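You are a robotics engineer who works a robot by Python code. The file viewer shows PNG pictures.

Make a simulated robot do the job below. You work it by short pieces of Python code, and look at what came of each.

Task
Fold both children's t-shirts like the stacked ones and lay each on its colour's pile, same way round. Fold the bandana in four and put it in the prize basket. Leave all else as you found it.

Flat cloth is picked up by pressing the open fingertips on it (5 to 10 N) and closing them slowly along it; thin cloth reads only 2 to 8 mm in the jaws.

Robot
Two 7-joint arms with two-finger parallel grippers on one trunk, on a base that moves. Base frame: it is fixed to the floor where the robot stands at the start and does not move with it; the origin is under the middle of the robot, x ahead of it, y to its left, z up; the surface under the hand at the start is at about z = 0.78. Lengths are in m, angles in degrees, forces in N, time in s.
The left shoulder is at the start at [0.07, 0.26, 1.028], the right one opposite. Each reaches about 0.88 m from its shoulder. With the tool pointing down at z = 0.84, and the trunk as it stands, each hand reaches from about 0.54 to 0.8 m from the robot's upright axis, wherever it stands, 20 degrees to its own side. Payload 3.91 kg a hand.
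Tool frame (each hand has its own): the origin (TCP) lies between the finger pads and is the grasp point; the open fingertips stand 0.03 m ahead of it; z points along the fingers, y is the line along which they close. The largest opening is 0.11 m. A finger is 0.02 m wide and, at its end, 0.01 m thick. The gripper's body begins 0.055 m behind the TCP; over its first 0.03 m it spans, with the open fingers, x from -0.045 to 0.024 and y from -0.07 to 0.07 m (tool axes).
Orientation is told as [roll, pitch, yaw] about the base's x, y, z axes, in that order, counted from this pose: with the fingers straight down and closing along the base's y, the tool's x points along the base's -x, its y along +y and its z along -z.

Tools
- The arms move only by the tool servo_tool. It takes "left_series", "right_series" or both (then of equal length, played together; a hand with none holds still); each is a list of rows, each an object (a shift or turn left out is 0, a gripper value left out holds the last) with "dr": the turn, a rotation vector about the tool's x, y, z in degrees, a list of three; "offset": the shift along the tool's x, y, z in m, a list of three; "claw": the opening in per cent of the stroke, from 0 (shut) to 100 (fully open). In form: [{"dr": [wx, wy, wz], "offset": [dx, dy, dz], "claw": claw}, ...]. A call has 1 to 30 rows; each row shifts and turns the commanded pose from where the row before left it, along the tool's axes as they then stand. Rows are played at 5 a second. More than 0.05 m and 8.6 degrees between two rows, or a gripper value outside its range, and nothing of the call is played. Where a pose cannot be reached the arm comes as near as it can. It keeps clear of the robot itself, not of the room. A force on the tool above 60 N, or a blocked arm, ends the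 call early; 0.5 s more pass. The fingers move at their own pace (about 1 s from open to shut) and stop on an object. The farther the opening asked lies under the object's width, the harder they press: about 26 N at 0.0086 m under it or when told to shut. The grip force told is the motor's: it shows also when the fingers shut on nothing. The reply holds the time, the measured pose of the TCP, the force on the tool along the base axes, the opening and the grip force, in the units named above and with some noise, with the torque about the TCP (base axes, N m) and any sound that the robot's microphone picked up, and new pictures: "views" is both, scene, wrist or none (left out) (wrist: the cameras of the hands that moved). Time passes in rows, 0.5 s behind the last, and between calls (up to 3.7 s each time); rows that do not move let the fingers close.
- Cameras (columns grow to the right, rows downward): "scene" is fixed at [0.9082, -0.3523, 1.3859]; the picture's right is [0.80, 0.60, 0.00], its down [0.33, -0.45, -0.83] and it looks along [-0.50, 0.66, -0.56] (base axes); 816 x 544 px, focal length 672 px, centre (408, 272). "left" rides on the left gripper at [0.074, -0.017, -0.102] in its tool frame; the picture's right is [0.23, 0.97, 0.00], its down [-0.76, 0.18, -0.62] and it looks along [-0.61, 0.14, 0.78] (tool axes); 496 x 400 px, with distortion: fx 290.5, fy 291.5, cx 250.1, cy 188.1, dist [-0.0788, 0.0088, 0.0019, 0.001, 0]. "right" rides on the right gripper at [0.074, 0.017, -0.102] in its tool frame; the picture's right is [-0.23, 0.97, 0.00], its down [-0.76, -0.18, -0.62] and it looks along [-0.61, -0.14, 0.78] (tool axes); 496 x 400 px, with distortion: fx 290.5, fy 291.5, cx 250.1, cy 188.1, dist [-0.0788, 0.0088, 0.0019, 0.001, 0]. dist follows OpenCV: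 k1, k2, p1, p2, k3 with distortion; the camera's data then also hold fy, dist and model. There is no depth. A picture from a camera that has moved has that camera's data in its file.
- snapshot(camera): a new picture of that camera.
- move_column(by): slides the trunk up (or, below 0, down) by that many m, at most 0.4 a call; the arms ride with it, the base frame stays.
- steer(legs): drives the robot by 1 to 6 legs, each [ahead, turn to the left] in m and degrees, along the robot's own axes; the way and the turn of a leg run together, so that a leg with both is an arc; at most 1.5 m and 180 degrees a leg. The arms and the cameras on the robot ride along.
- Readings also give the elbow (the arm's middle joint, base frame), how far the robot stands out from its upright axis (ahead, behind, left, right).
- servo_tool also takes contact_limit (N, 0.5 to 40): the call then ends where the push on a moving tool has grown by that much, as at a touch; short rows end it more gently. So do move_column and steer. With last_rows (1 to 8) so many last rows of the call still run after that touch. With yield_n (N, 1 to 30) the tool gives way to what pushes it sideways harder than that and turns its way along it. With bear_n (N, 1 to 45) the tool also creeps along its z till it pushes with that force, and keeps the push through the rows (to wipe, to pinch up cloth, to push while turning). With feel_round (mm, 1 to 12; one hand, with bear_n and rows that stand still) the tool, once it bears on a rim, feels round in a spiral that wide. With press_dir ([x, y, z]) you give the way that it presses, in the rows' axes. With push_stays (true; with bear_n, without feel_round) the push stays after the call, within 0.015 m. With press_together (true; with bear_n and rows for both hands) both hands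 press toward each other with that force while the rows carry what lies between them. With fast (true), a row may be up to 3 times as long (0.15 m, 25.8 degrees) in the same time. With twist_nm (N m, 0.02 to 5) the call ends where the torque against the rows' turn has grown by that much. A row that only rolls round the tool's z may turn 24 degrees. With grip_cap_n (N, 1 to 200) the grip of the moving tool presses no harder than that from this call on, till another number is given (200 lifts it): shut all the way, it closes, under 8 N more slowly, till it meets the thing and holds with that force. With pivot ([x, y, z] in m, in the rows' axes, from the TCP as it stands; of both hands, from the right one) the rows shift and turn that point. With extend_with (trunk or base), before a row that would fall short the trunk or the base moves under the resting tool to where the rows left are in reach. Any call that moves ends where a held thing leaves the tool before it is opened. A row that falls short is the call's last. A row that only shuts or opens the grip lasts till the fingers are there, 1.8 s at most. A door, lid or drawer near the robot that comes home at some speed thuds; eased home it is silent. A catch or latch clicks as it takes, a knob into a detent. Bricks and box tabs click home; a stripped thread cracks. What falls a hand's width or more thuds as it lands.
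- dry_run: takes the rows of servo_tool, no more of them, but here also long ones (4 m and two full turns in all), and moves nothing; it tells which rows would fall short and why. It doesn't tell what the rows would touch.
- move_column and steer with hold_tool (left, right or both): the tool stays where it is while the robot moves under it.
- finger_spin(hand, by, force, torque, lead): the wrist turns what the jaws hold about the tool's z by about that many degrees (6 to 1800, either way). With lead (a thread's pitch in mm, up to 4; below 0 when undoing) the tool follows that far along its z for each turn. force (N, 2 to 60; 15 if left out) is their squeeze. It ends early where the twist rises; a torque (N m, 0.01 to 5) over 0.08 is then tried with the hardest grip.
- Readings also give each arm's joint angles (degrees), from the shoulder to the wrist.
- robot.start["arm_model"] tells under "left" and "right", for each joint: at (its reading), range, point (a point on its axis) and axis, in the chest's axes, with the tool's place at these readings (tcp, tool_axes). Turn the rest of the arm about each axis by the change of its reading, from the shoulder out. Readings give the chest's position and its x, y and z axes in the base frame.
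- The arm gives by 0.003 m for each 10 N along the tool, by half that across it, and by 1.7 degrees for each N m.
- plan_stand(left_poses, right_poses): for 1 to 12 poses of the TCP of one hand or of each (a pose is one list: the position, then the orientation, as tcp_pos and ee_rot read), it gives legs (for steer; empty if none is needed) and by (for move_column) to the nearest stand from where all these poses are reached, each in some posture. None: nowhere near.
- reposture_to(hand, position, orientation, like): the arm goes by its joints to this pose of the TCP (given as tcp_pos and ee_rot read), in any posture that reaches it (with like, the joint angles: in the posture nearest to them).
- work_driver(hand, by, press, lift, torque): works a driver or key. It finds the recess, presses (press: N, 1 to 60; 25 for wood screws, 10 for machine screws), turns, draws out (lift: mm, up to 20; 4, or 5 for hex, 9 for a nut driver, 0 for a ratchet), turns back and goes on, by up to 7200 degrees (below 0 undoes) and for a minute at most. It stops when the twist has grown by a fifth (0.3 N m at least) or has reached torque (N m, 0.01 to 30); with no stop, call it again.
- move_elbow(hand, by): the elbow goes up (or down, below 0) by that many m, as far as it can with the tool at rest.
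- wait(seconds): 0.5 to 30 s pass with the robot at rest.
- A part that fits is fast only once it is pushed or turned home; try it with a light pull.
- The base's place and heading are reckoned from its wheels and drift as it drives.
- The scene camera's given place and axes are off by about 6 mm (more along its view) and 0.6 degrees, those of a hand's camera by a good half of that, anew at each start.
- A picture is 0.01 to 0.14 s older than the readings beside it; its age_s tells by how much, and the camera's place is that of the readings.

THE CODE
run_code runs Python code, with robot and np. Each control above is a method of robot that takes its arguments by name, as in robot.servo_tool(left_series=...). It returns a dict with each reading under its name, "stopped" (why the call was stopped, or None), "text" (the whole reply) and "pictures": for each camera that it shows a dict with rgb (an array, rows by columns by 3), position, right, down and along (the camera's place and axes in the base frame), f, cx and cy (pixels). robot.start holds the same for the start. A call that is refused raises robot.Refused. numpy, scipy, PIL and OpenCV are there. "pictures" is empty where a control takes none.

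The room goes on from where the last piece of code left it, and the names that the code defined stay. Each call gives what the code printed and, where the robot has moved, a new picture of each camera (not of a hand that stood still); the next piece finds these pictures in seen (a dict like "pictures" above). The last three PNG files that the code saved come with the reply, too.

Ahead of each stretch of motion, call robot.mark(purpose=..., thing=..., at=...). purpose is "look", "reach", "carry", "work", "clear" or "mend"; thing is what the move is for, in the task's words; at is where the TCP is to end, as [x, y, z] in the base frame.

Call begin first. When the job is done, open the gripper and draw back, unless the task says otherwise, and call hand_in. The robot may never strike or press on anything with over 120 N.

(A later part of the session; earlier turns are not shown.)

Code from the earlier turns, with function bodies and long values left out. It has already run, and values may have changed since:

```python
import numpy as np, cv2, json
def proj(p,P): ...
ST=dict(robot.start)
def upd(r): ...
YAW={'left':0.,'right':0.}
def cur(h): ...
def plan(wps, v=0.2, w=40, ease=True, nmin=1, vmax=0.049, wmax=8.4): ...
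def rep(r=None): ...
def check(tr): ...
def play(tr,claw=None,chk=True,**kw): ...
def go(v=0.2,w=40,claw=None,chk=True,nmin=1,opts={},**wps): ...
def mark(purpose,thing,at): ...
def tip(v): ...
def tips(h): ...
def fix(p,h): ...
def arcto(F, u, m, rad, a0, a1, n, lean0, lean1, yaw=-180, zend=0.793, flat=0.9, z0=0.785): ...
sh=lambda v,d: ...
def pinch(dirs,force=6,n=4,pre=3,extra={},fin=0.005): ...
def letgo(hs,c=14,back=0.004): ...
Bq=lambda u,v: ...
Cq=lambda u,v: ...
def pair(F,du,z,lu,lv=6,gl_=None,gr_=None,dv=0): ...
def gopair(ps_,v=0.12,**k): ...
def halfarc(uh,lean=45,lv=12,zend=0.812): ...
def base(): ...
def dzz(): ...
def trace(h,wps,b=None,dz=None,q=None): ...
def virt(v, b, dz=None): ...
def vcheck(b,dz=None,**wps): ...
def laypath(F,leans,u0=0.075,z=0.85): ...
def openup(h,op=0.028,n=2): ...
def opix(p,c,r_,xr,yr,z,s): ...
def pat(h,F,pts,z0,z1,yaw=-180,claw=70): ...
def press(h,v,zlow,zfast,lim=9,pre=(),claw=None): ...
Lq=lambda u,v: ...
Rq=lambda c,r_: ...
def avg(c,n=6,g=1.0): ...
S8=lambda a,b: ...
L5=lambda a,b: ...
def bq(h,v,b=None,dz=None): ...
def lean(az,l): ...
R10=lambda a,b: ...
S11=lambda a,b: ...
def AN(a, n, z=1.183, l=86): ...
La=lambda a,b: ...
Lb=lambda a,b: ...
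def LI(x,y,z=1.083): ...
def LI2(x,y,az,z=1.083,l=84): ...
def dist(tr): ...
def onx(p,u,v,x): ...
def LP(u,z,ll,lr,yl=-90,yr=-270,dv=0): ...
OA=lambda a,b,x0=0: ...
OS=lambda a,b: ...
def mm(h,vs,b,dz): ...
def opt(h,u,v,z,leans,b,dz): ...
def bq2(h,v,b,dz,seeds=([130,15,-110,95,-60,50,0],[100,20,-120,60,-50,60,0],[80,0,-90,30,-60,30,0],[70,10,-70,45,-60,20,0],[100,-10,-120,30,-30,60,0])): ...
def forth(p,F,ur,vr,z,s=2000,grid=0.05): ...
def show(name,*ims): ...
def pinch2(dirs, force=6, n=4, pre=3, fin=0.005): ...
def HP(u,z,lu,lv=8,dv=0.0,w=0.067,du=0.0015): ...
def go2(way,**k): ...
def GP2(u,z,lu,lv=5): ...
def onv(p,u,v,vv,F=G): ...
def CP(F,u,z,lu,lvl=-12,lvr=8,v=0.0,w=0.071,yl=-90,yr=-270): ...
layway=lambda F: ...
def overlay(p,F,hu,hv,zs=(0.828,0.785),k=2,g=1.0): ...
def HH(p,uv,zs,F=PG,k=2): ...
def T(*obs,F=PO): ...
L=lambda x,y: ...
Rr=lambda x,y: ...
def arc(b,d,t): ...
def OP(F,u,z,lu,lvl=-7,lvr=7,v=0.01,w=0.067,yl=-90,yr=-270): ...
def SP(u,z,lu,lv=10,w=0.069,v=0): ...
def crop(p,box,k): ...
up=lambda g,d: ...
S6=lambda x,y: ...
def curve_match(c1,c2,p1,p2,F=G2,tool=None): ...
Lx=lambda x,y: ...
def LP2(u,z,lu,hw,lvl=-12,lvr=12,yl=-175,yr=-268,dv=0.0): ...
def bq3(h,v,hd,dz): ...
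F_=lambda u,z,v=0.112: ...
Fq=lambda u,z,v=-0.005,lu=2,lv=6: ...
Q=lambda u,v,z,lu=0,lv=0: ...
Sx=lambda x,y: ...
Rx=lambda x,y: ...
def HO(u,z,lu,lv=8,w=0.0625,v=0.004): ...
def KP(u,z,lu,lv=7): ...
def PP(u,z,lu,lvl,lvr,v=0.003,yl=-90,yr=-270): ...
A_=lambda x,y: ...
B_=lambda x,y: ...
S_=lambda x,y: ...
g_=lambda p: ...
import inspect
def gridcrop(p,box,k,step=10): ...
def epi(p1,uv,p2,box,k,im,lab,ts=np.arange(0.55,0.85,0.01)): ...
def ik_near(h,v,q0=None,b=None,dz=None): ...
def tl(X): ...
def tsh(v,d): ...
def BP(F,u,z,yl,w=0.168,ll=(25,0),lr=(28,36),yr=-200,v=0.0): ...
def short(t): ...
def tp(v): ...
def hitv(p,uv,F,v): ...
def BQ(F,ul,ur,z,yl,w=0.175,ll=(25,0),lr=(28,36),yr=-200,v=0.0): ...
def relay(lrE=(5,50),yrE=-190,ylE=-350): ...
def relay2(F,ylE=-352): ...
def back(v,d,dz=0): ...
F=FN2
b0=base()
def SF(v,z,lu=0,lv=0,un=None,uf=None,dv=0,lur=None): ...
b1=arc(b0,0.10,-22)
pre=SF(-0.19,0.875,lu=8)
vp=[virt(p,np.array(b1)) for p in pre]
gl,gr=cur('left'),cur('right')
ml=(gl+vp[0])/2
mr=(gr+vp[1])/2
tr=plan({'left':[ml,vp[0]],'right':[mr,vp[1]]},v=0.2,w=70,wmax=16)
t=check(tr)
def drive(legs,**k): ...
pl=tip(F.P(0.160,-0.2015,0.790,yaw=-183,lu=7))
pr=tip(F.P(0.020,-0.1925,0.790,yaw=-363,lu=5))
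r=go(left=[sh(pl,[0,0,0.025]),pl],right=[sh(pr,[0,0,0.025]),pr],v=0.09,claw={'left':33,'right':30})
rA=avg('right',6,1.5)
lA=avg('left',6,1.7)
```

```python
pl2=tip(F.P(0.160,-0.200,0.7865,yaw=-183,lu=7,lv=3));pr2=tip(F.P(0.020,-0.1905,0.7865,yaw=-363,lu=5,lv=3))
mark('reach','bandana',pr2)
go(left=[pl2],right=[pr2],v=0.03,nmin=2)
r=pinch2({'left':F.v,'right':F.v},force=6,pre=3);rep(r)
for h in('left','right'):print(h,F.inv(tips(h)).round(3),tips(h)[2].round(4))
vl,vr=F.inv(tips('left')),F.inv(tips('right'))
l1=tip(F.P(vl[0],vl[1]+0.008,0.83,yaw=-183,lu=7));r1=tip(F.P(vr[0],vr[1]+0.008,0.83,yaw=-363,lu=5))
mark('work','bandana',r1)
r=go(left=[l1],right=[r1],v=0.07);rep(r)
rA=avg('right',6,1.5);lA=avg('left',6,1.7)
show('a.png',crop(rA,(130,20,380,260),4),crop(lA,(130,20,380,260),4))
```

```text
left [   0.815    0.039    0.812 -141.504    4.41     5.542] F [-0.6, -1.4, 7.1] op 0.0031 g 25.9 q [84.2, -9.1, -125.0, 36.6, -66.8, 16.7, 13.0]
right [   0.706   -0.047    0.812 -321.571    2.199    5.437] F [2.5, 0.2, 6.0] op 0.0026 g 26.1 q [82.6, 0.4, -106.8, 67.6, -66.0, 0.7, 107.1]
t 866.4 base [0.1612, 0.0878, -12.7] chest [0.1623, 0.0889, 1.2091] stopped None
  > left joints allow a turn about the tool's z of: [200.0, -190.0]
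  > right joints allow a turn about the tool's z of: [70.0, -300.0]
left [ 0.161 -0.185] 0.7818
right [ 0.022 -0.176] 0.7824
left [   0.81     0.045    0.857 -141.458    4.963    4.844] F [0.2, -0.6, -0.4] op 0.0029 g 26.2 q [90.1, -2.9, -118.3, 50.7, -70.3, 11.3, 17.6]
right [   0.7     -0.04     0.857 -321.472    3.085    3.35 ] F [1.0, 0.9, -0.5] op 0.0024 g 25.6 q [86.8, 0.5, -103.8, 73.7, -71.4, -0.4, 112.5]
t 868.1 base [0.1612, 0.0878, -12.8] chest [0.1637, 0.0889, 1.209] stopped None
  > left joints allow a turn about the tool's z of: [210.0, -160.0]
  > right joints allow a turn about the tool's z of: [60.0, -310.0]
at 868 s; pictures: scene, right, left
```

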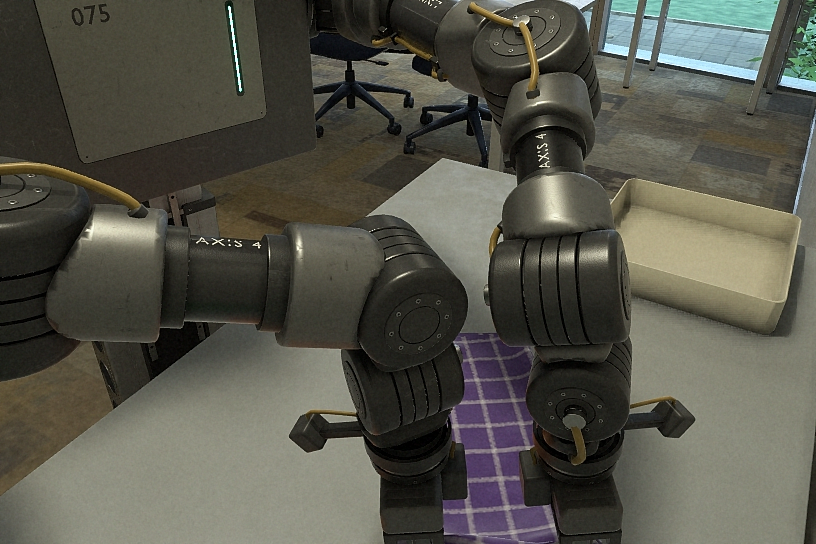

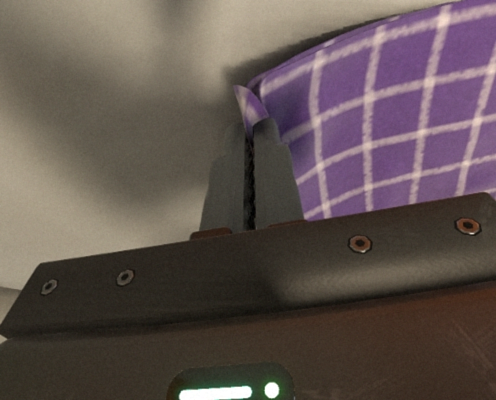

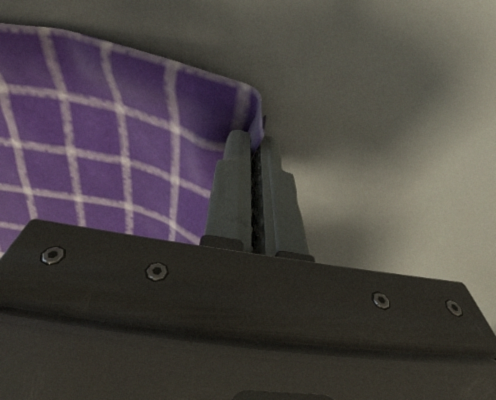

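```python
rA=avg('right',10,1.8);lA=avg('left',10,2.4)
show('z1.png',crop(rA,(180,20,360,200),5),crop(lA,(150,20,330,200),5))
```

```text
at 868 s; pictures: z1.png
```

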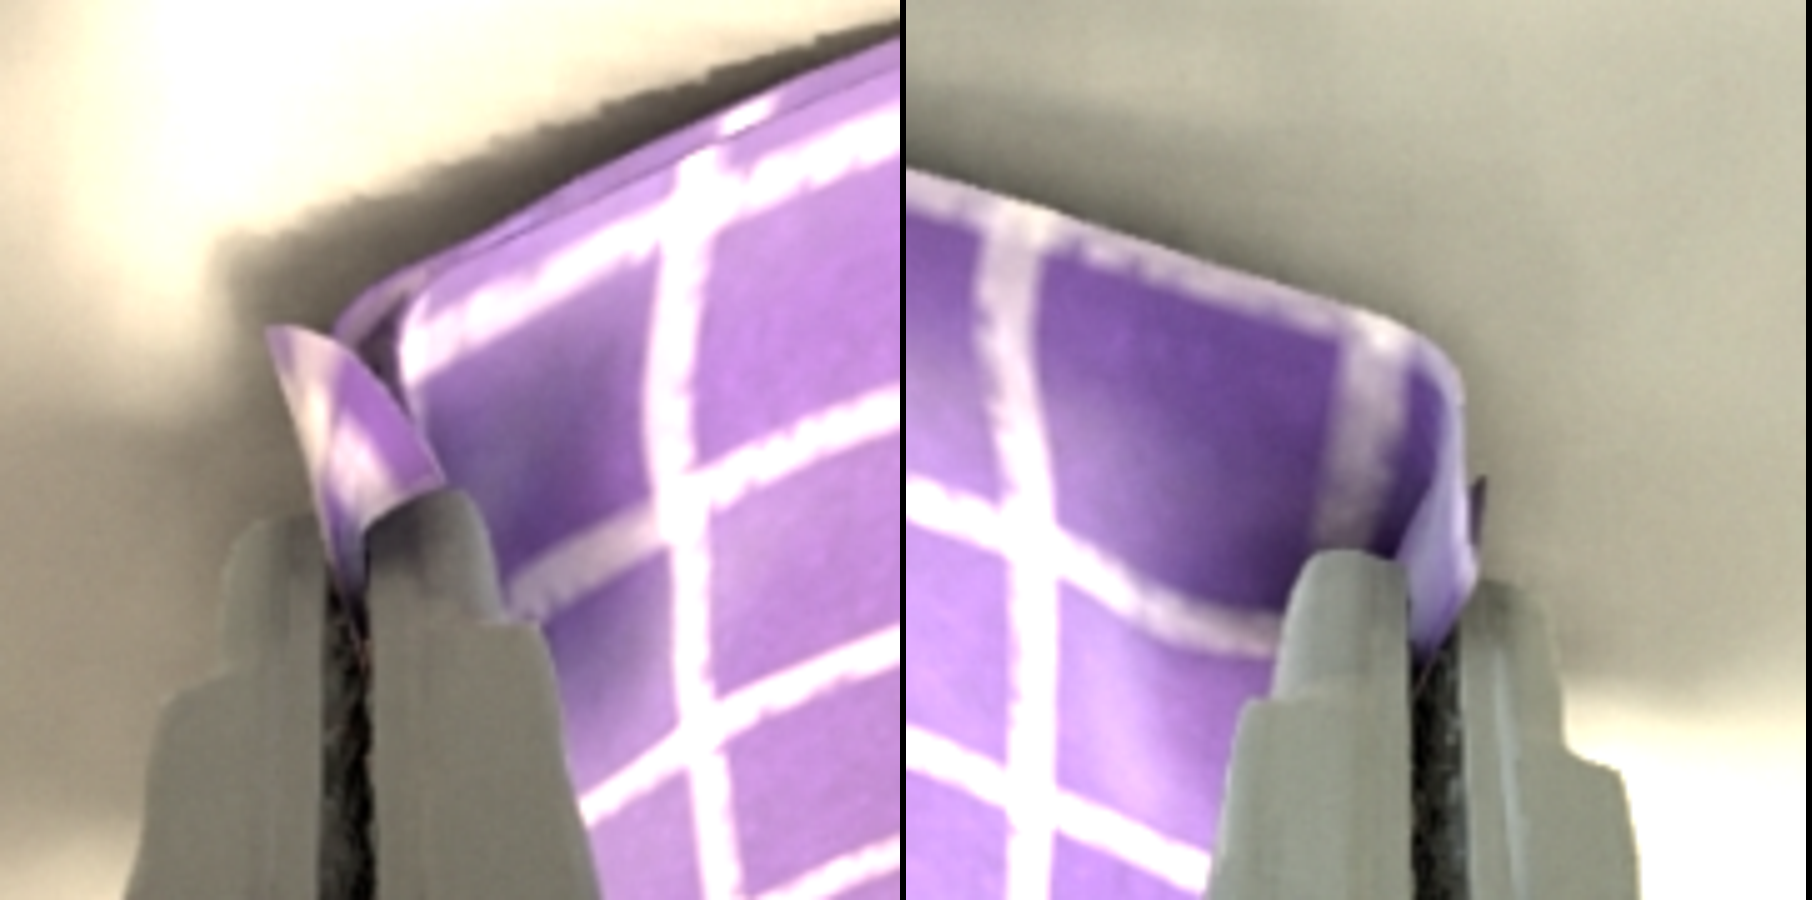

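```python
b1=base();dz0=dzz()
def ride(v,b_from,b_to):
    d=b_to[2]-b_from[2];c,s_=np.cos(np.radians(d)),np.sin(np.radians(d));M=np.array([[c,-s_],[s_,c]])
    v=np.array(v,float);o=v.copy();o[:2]=M@(v[:2]-np.array(b_from[:2]))+np.array(b_to[:2]);o[3]+=d;o[4:6]=M@v[4:6];return o
def HP(vl,vr,z,ul=0.162,ur=0.024,yw=0,ll=(7,0),lr=(5,0)):
    return tip(F.P(ul,vl,z,yaw=-180+yw,lu=ll[0],lv=ll[1])),tip(F.P(ur,vr,z,yaw=-360+yw,lu=lr[0],lv=lr[1]))
A_=HP(-0.128,-0.105,0.902,yw=-8)
for d,t in [(-0.11,20),(-0.13,20),(-0.13,17),(-0.12,22)]:
    b2=arc(b1,d,t);B_=[ride(p,b1,b2) for p in A_];M_=[ride(p,b1,arc(b1,d/2,t/2)) for p in A_]
    print(d,t,np.round(b2,3),[F.inv(tp(p)).round(3) for p in M_],[F.inv(tp(p)).round(3) for p in B_])
print([bq2(h,p,b1,dz0) for h,p in zip(('left','right'),A_)])
b2=arc(b1,-0.12,20)
for d,t in [(-0.03,8),(-0.06,8),(-0.06,14),(-0.03,14),(-0.03,20),(-0.06,20)]:
    b3=arc(b2,d,t)
    print(d,t,np.round(b3,3),'B',[bq2(h,ride(p,b1,b2),b3,dz0)[0] for h,p in zip(('left','right'),A_)],'E',[[bq2(h,p,b3,dz0)[0] for h,p in zip(('left','right'),HP(0.163,0.17,0.80,ll=l,lr=l))] for l in [(10,-15),(15,-25),(20,-30)]])
```

```text
-0.11 20 [0.052 0.093 7.2  ] [array([0.191, 0.   ]), array([ 0.051, -0.001])] [array([0.197, 0.131]), array([0.059, 0.106])]
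-0.13 20 [0.032 0.094 7.2  ] [array([0.184, 0.008]), array([0.044, 0.006])] [array([0.183, 0.145]), array([0.045, 0.119])]
-0.13 17 [0.032 0.098 4.2  ] [array([ 0.176, -0.005]), array([ 0.036, -0.003])] [array([0.172, 0.118]), array([0.033, 0.099])]
-0.12 22 [0.042 0.092 9.2  ] [array([0.193, 0.013]), array([0.053, 0.009])] [array([0.196, 0.157]), array([0.059, 0.126])]
[(19, [105, 6, -124, 79, -65, 15, 29]), (19, [102, -4, -112, 89, -63, 10, 138])]
-0.03 8 [ 0.013  0.088 15.2  ] B [13, 22] E [[28, 10], [35, 1], [42, -6]]
-0.06 8 [-0.017  0.082 15.2  ] B [3, 22] E [[29, 11], [37, 3], [43, 2]]
-0.06 14 [-0.016  0.079 21.2  ] B [-17, 22] E [[24, 15], [32, 8], [37, 3]]
-0.03 14 [ 0.013  0.086 21.2  ] B [-3, 22] E [[26, 15], [34, 5], [38, 1]]
-0.03 20 [ 0.013  0.085 27.2  ] B [-38, 22] E [[18, 15], [27, 10], [31, 4]]
-0.06 20 [-0.015  0.076 27.2  ] B [-49, 21] E [[14, 15], [24, 10], [29, 6]]
at 868 s; pictures: none, as the robot has not moved
```

```python
A_=HP(-0.135,-0.113,0.898,ul=0.153,ur=0.015,yw=-9)
b2=arc(b1,-0.135,19);B_=[ride(p,b1,b2) for p in A_];print([F.inv(tp(p)).round(3) for p in B_])
m_=HP(-0.163,-0.148,0.868,ul=0.158,ur=0.020,yw=-5)
mark('work','bandana',B_[1])
r=go2([m_,A_],v=0.09)
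if not r['stopped']: r=drive([[-0.135,19]])
rep(r)
sA=avg('scene',4,1.3);rA=avg('right',6,1.3);lA=avg('left',6,1.5)
for h in('left','right'):print(h,F.inv(tips(h)).round(3),tips(h)[2].round(4),proj(sA,tips(h)).round())
show('z1.png',crop(rA,(0,0,496,400),2),crop(lA,(0,0,496,400),2))
show('z2.png',forth(rA,F,(-0.06,0.26),(-0.1,0.26),0.785,1700,0.02),forth(lA,F,(-0.06,0.26),(-0.1,0.26),0.785,1700,0.02),forth(sA,F,(-0.06,0.26),(-0.1,0.26),0.785,1700,0.02))
```

```text
[array([0.169, 0.13 ]), array([0.032, 0.106])]
left [   0.609    0.285    0.927 -127.545    3.556    6.096] F [-0.3, -0.6, 0.3] op 0.0029 g 25.8 q [101.5, 5.6, -118.0, 76.4, -70.3, 11.3, 26.0]
right [   0.524    0.175    0.927 -307.672    2.766    4.561] F [0.6, 1.0, -0.9] op 0.0024 g 26.3 q [98.5, -0.9, -106.8, 90.5, -68.9, 4.9, 136.7]
t 872.4 base [0.027, 0.0923, 6.9] chest [0.0279, 0.0944, 1.2091] stopped None
left [0.17  0.136] 0.8975 [521. 290.]
right [0.032 0.11 ] 0.8974 [411. 306.]
at 873 s; pictures: scene, right, left, z1.png, z2.png
```

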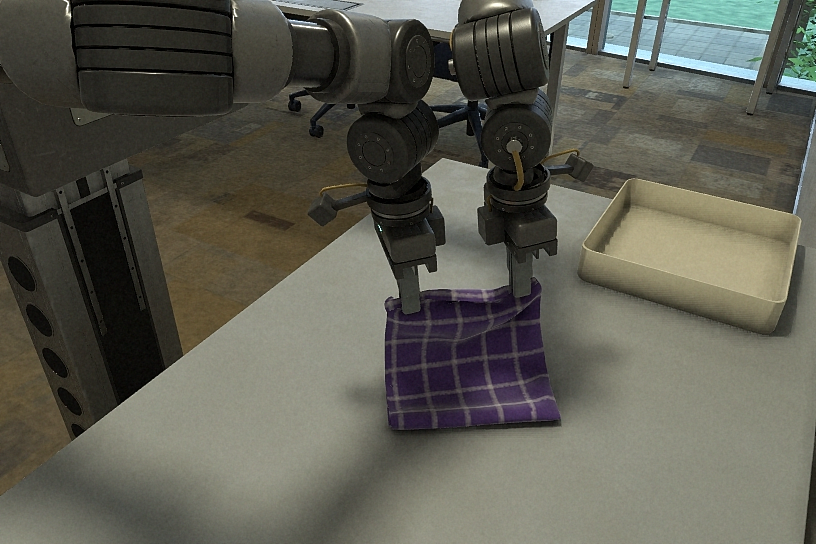

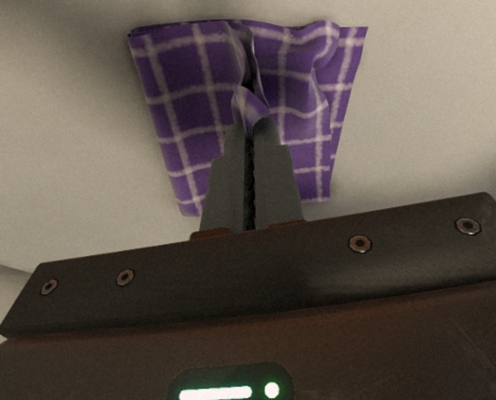

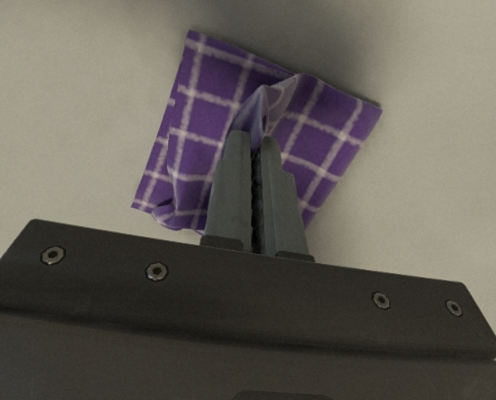

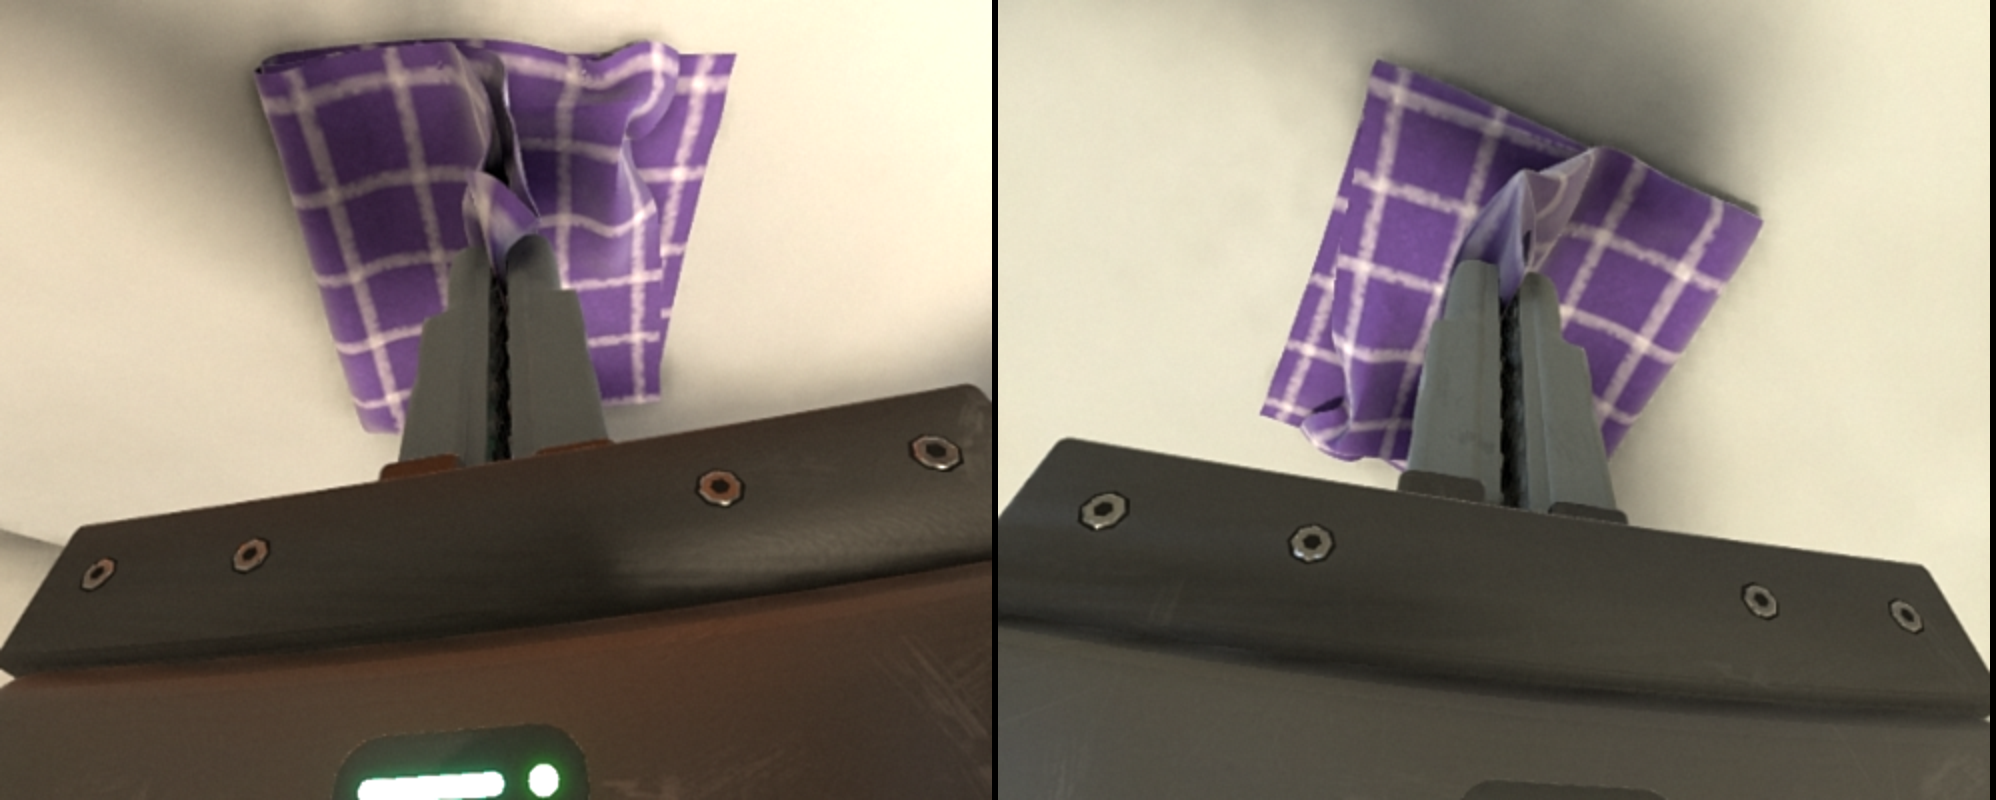

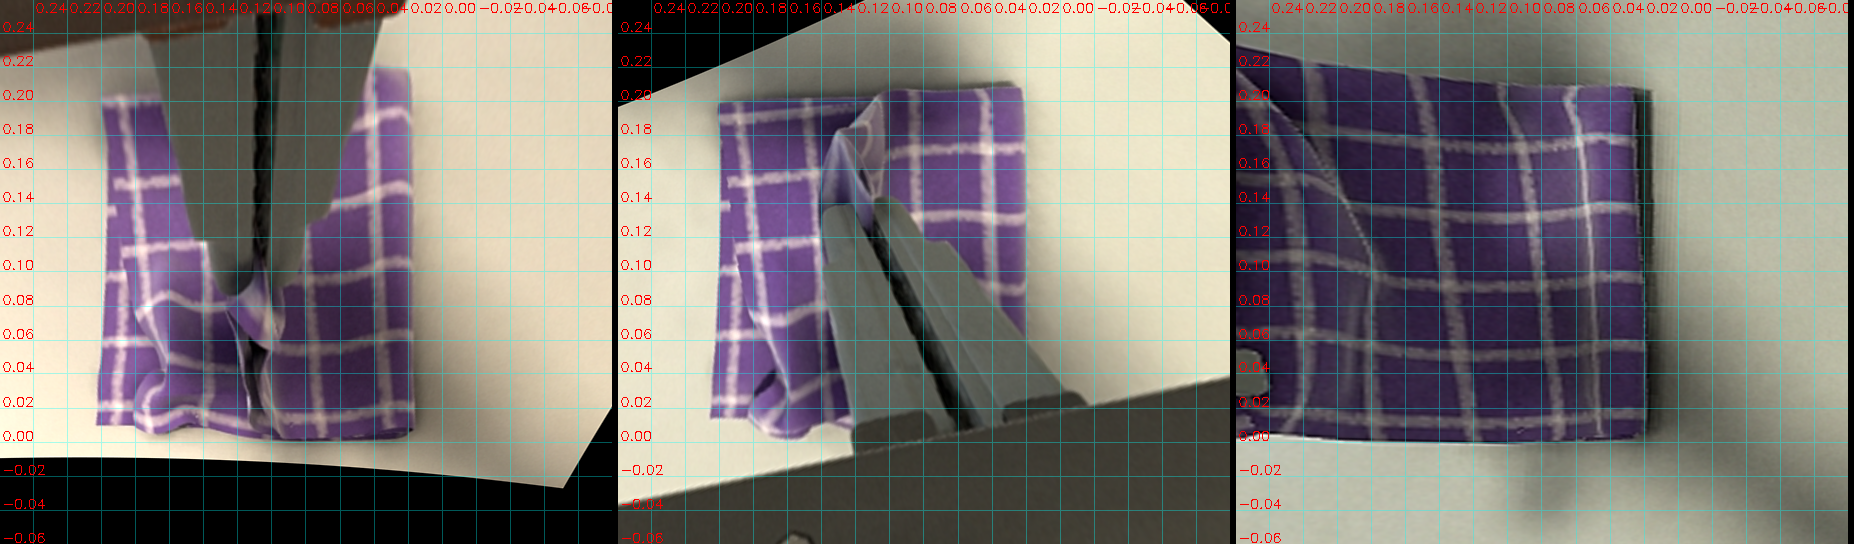

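```python
def way_fix(lE=(12,-25),rE=(12,-10)):
    return [HP(0.07,0.06,0.925,ul=0.166,ur=0.028,yw=3,ll=(10,-10),lr=(6,-3)),HP(-0.022,-0.02,0.937,ul=0.164,ur=0.026,yw=0,ll=(12,-22),lr=(8,-8)),
            HP(0.04,0.04,0.912,ul=0.164,ur=0.026,ll=(12,-22),lr=(8,-8)),HP(0.09,0.09,0.868,ul=0.164,ur=0.026,ll=(12,-24),lr=(10,-8)),HP(0.13,0.13,0.83,ul=0.164,ur=0.026,ll=lE,lr=rE)]
wf=way_fix()
tr=plan({'left':[w[0] for w in wf],'right':[w[1] for w in wf]},v=0.1);print(len(tr['left']),short(check(tr)))
for h,i in(('left',0),('right',1)): print(h,[ik_near(h,w[i])[0] for w in wf])
bc=base()
for d,t in [(0,0),(-0.02,8),(-0.04,8),(-0.02,14),(-0.04,14),(-0.05,18)]:
    b3=arc(bc,d,t)
    print(d,t,np.round(b3,3),'at',[bq2(h,p,b3,dz0)[0] for h,p in zip(('left','right'),wf[-1])],'E',[[bq2(h,p,b3,dz0)[0] for h,p in zip(('left','right'),HP(0.165,0.17,0.80,ll=l,lr=l))] for l in [(10,-10),(15,-20),(20,-30)]])
```

```text
19 every row is in reach
left [[103, 6, -115, 78, -62, 5, 21], [98, 1, -109, 67, -57, -2, 13], [97, 11, -109, 83, -56, -9, 17], [91, 20, -108, 93, -52, -18, 15], [86, 26, -108, 98, -49, -24, 10]]
right [[106, 1, -114, 93, -65, 8, 145], [108, 7, -117, 93, -66, 5, 141], [106, 1, -116, 95, -66, 3, 149], [100, -5, -116, 95, -66, -5, 155], [94, -11, -116, 93, -68, -12, 159]]
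0 0 [0.027 0.092 6.9  ] at [33, 12] E [[25, 6], [30, 1], [38, 2]]
-0.02 8 [ 0.007  0.089 14.9  ] at [34, 18] E [[25, 15], [31, 6], [42, -4]]
-0.04 8 [-0.012  0.085 14.9  ] at [34, 18] E [[25, 15], [32, 8], [43, 2]]
-0.02 14 [ 0.008  0.088 20.9  ] at [29, 18] E [[21, 17], [30, 11], [38, 1]]
-0.04 14 [-0.012  0.083 20.9  ] at [28, 18] E [[20, 17], [29, 12], [37, 3]]
-0.05 18 [-0.021  0.079 24.9  ] at [21, 18] E [[11, 17], [23, 12], [31, 6]]
at 873 s; pictures: scene
```

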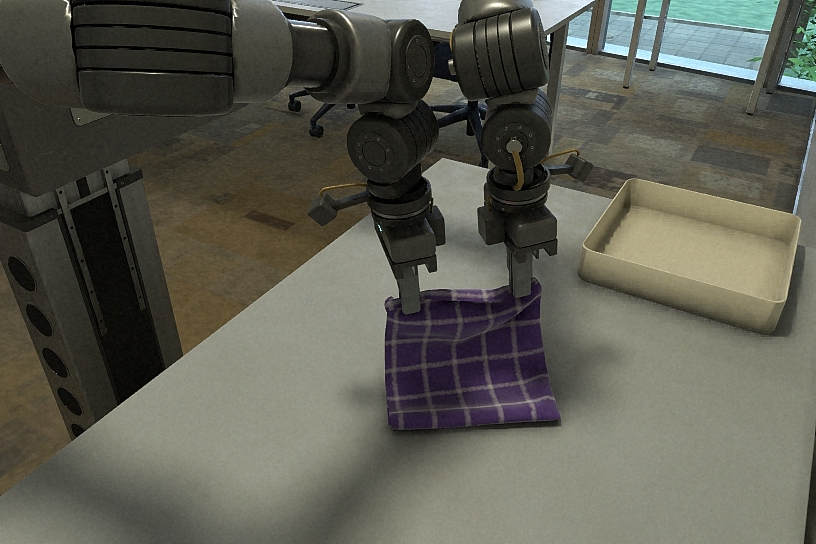

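```python
mark('mend','bandana',wf[-1][1])
r=play(tr,chk=False);rep(r)
sA=avg('scene',4,1.3);rA=avg('right',6,1.3);lA=avg('left',6,1.5)
for h in('left','right'):print(h,F.inv(tips(h)).round(3),tips(h)[2].round(4),proj(sA,tips(h)).round())
show('z3.png',crop(rA,(0,0,496,400),2),crop(lA,(0,0,496,400),2))
show('z4.png',forth(rA,F,(-0.05,0.25),(-0.05,0.25),0.787,2000,0.05),forth(lA,F,(-0.05,0.25),(-0.05,0.25),0.787,2000,0.05),forth(sA,F,(-0.05,0.25),(-0.05,0.25),0.787,2000,0.05))
```

```text
left [   0.597    0.286    0.857 -138.311   25.6    -10.875] F [-0.4, 0.2, 2.0] op 0.0029 g 26.1 q [92.3, 22.7, -119.3, 99.0, -40.9, -21.3, 15.4]
right [   0.498    0.188    0.859 -318.627   15.341    0.373] F [0.6, 0.6, -1.3] op 0.0024 g 26.0 q [93.4, -10.0, -114.8, 93.2, -69.4, -12.6, 159.1]
t 877.1 base [0.027, 0.0923, 6.9] chest [0.0273, 0.0946, 1.2101] stopped None
  > left joints allow a turn about the tool's z of: [200.0, -170.0]
  > right joints allow a turn about the tool's z of: [10.0, -190.0]
left [0.164 0.131] 0.8304 [511. 335.]
right [0.025 0.13 ] 0.8304 [404. 338.]
at 877 s; pictures: scene, right, left, z3.png, z4.png
```

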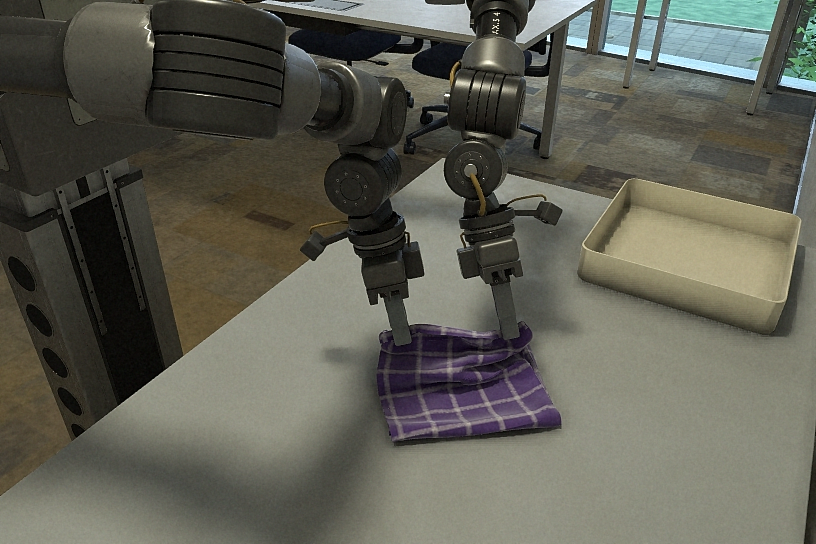

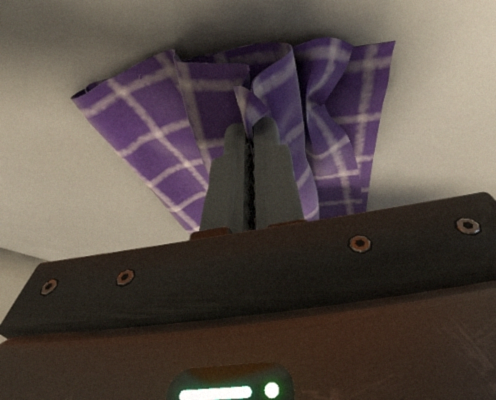

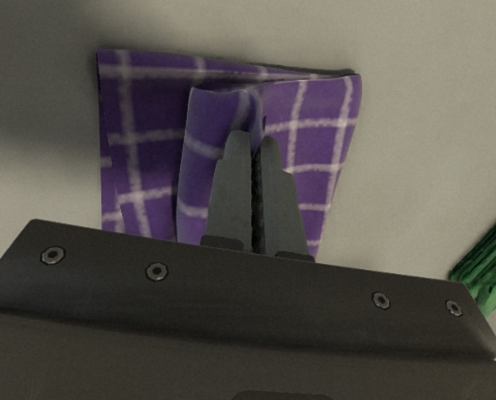

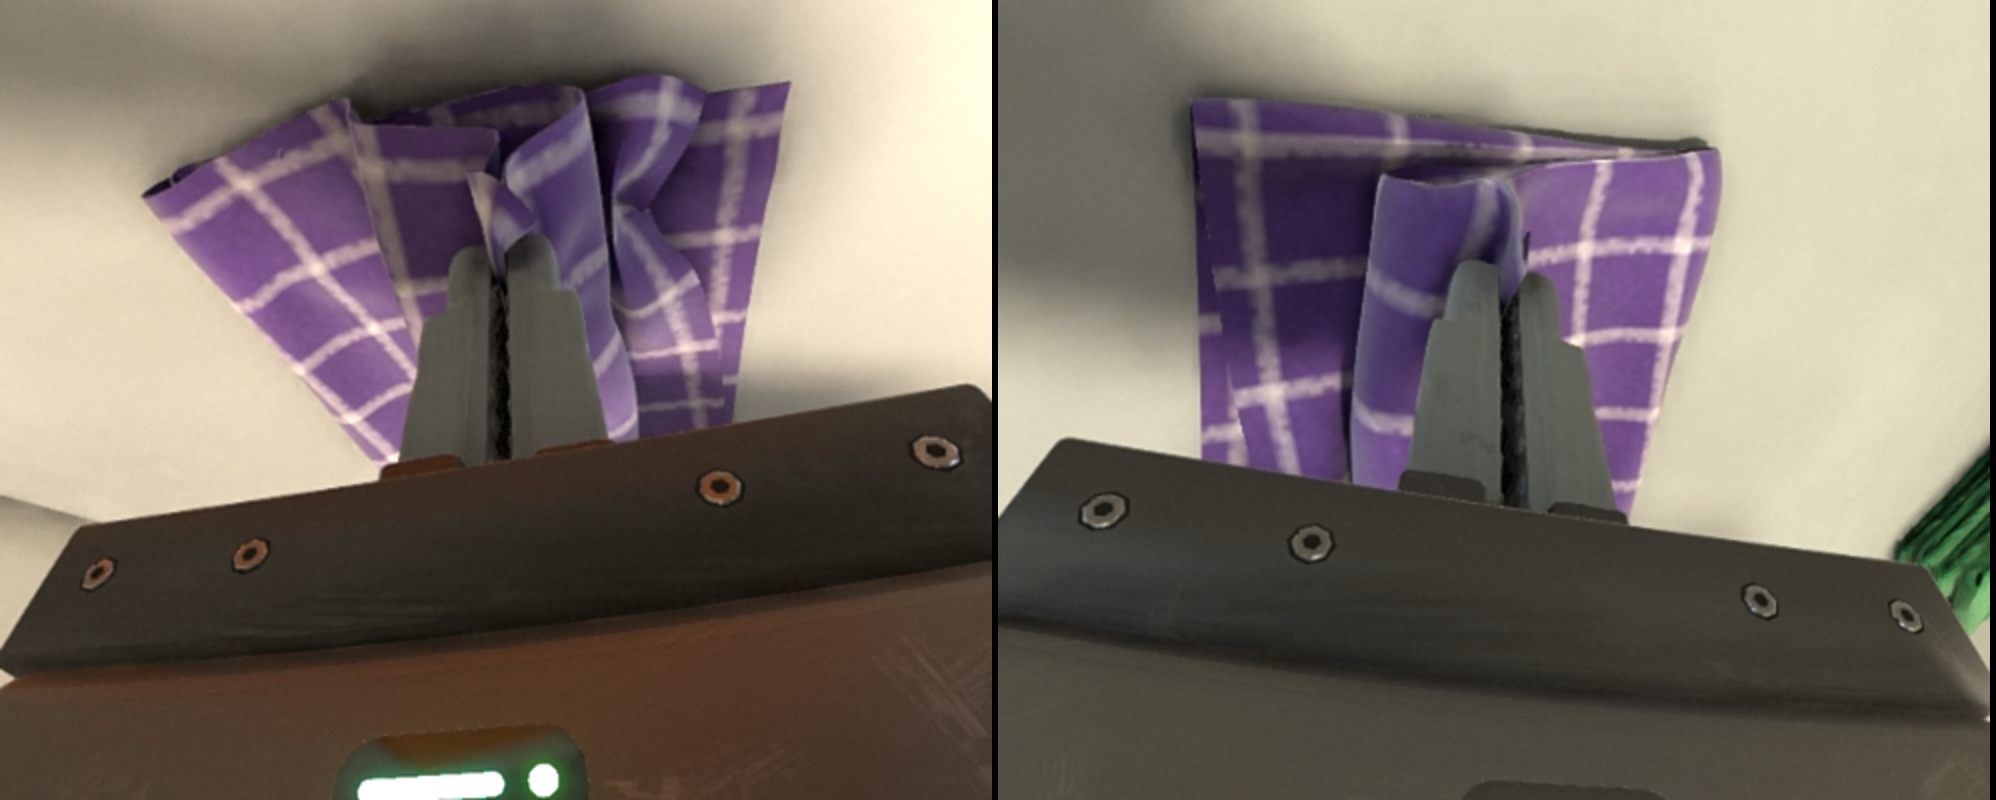

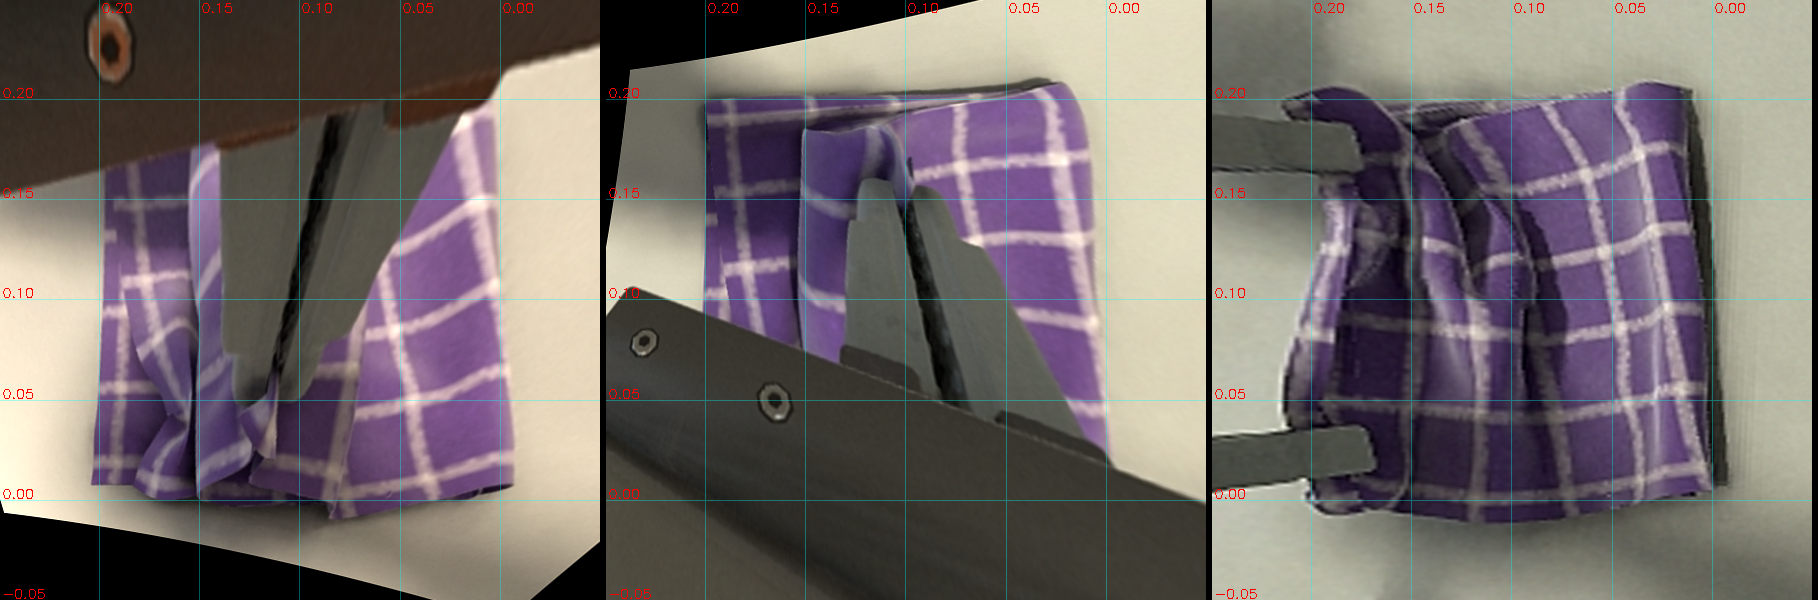

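```python
sA=avg('scene',10,1.6)
show('z5.png',gridcrop(sA,(365,310,575,455),7));show('z6.png',gridcrop(lA,(230,50,380,260),5),gridcrop(rA,(60,30,230,240),5))
```

```text
at 877 s; pictures: z5.png, z6.png
```

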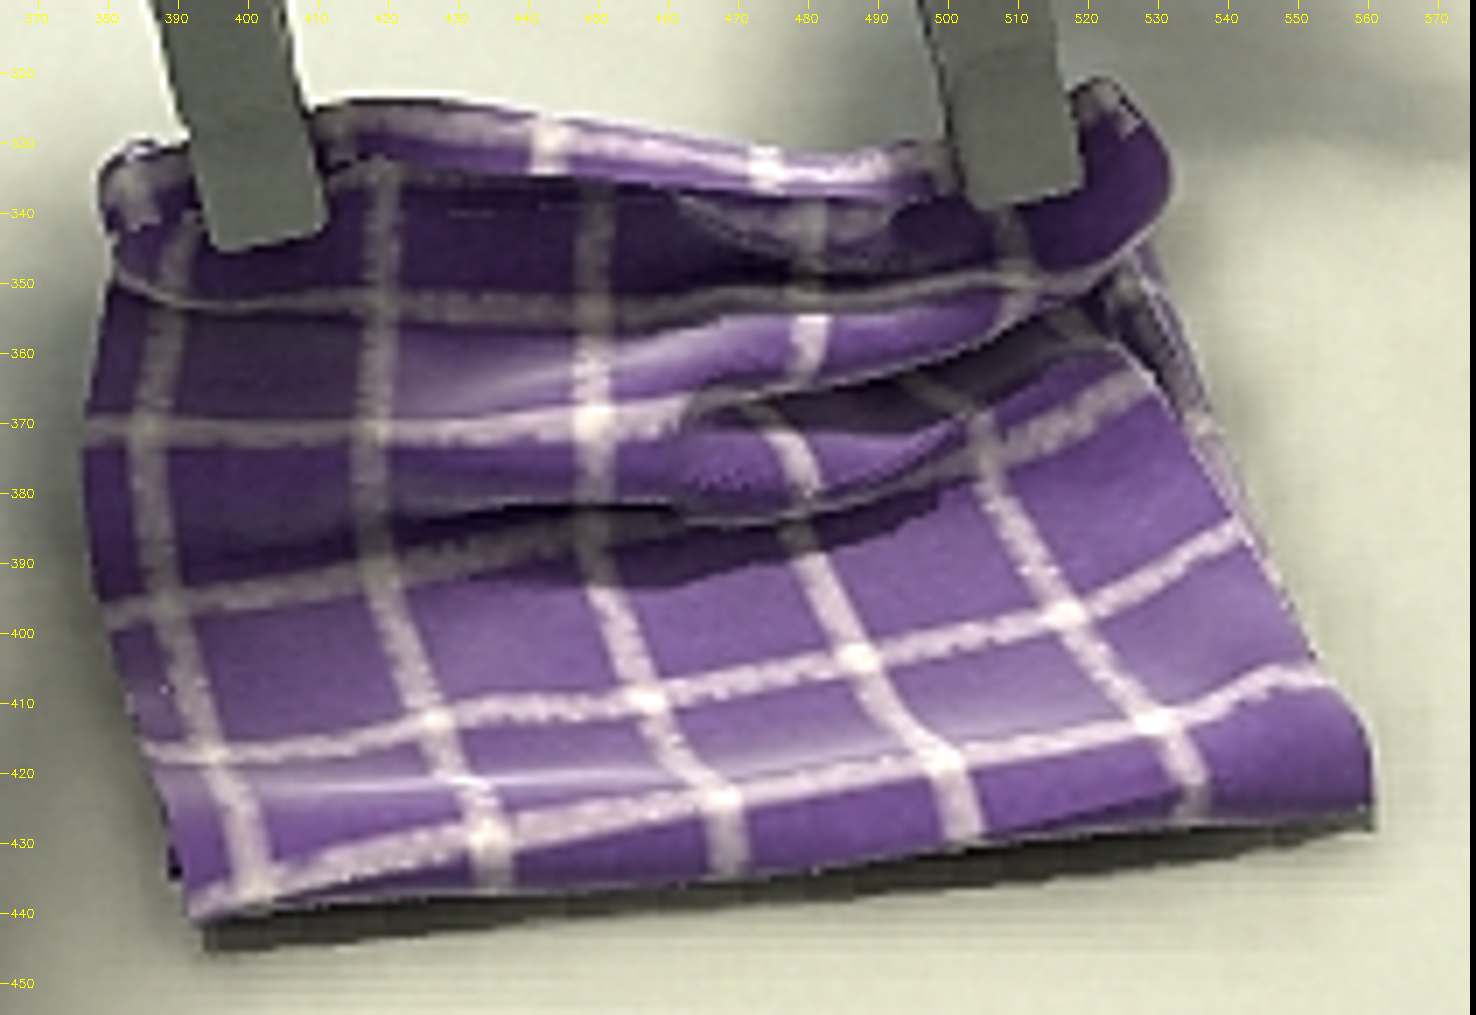

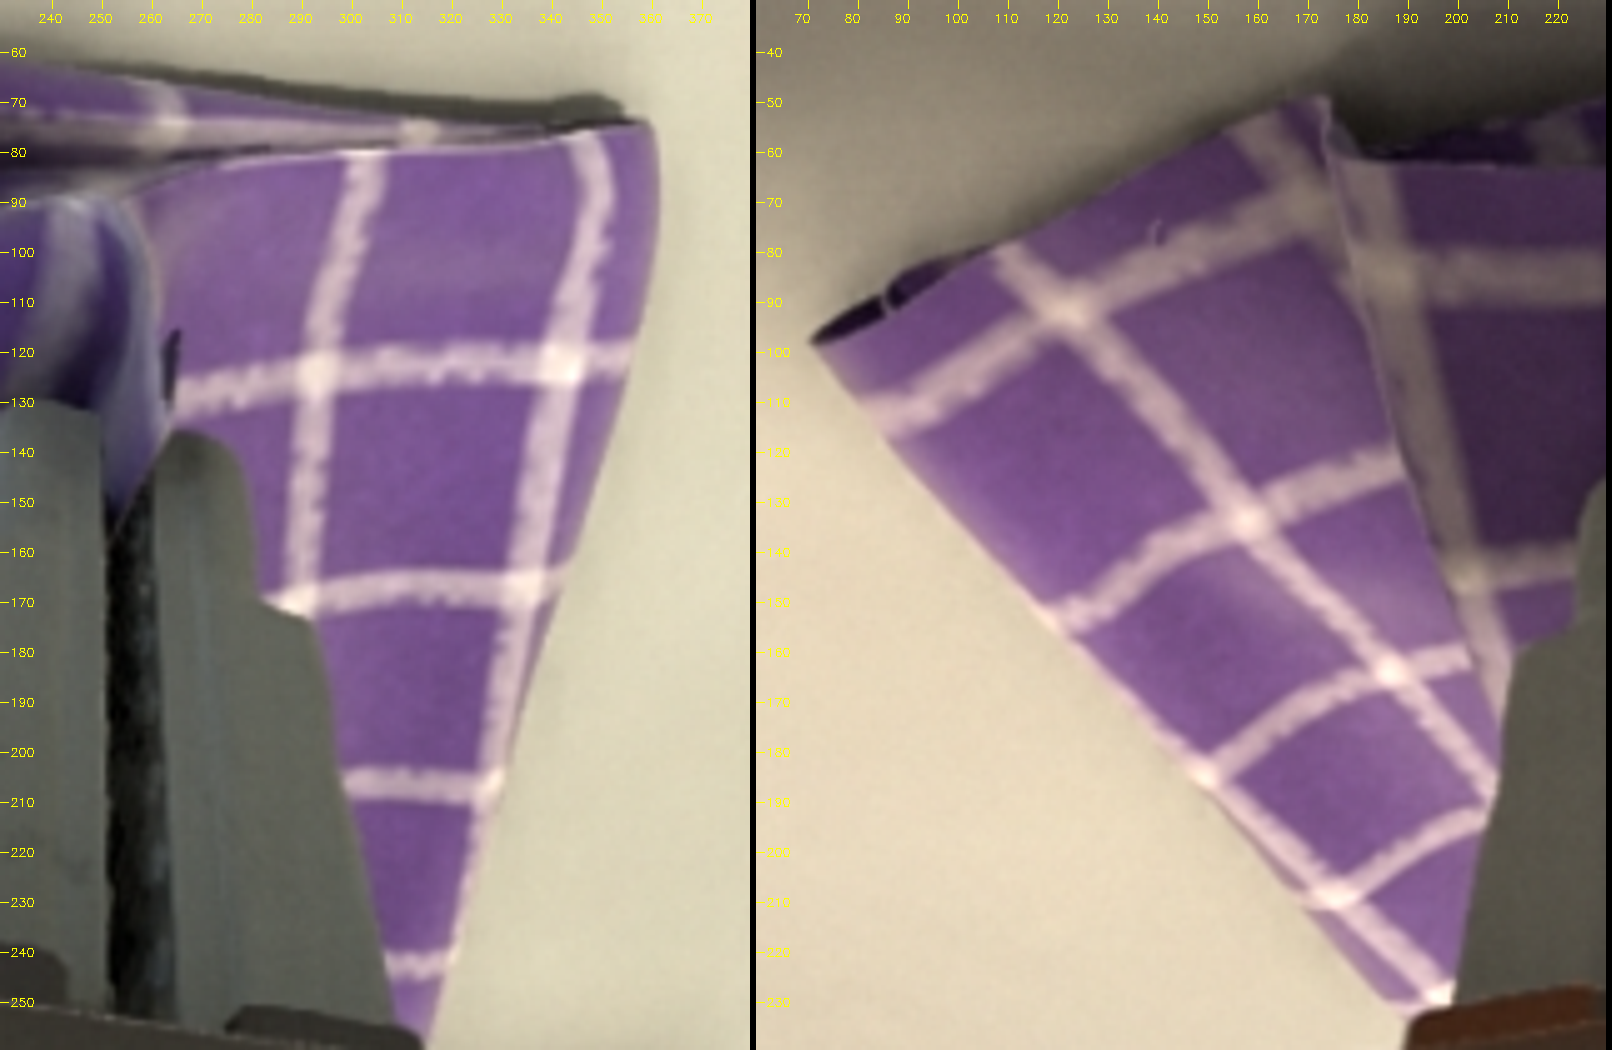

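```python
def HQ(vl,vr,hl,hr,ul=0.166,ur=0.027,yw=0,ll=(12,-22),lr=(8,-8)):
    return tip(F.P(ul,vl,0.78+hl,yaw=-180+yw,lu=ll[0],lv=ll[1])),tip(F.P(ur,vr,0.78+hr,yaw=-360+yw,lu=lr[0],lv=lr[1]))
wg=[HQ(0.07,0.065,0.125,0.115),HQ(-0.02,-0.02,0.155,0.15,ll=(12,-26)),HQ(-0.105,-0.095,0.098,0.098,ul=0.164,ur=0.025,ll=(12,-36),lr=(8,-12),yw=-2)]
tr=plan({'left':[w[0] for w in wg],'right':[w[1] for w in wg]},v=0.12);t=check(tr);print(len(tr['left']),short(t))
if 'every row' in t:
    mark('mend','bandana',wg[-1][1])
    r=play(tr,chk=False);rep(r)
    sA=avg('scene',4,1.3);rA=avg('right',6,1.3);lA=avg('left',6,1.5)
    show('z7.png',crop(rA,(0,0,496,400),2),crop(lA,(0,0,496,400),2))
    show('z8.png',forth(rA,F,(-0.05,0.25),(-0.1,0.25),0.785,1700,0.05),forth(lA,F,(-0.05,0.25),(-0.1,0.25),0.785,1700,0.05),forth(sA,F,(-0.05,0.25),(-0.1,0.25),0.785,1700,0.05))
```

```text
14 every row is in reach
left [   0.75     0.112    0.902 -140.912   33.106  -19.05 ] F [-0.4, 1.0, 2.8] op 0.0029 g 26.5 q [88.8, -5.7, -115.5, 52.6, -34.4, -3.1, 6.7]
right [   0.649    0.021    0.908 -320.277   14.057   -3.68 ] F [0.7, 0.9, -1.0] op 0.0024 g 25.9 q [99.5, 12.5, -117.3, 85.8, -66.8, -3.5, 130.8]
t 880.5 base [0.027, 0.0923, 6.9] chest [0.0269, 0.0948, 1.2083] stopped None
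  > left joints allow a turn about the tool's z of: [200.0, -270.0]
  > right joints allow a turn about the tool's z of: [40.0, -210.0]
at 881 s; pictures: scene, right, left, z7.png, z8.png
```

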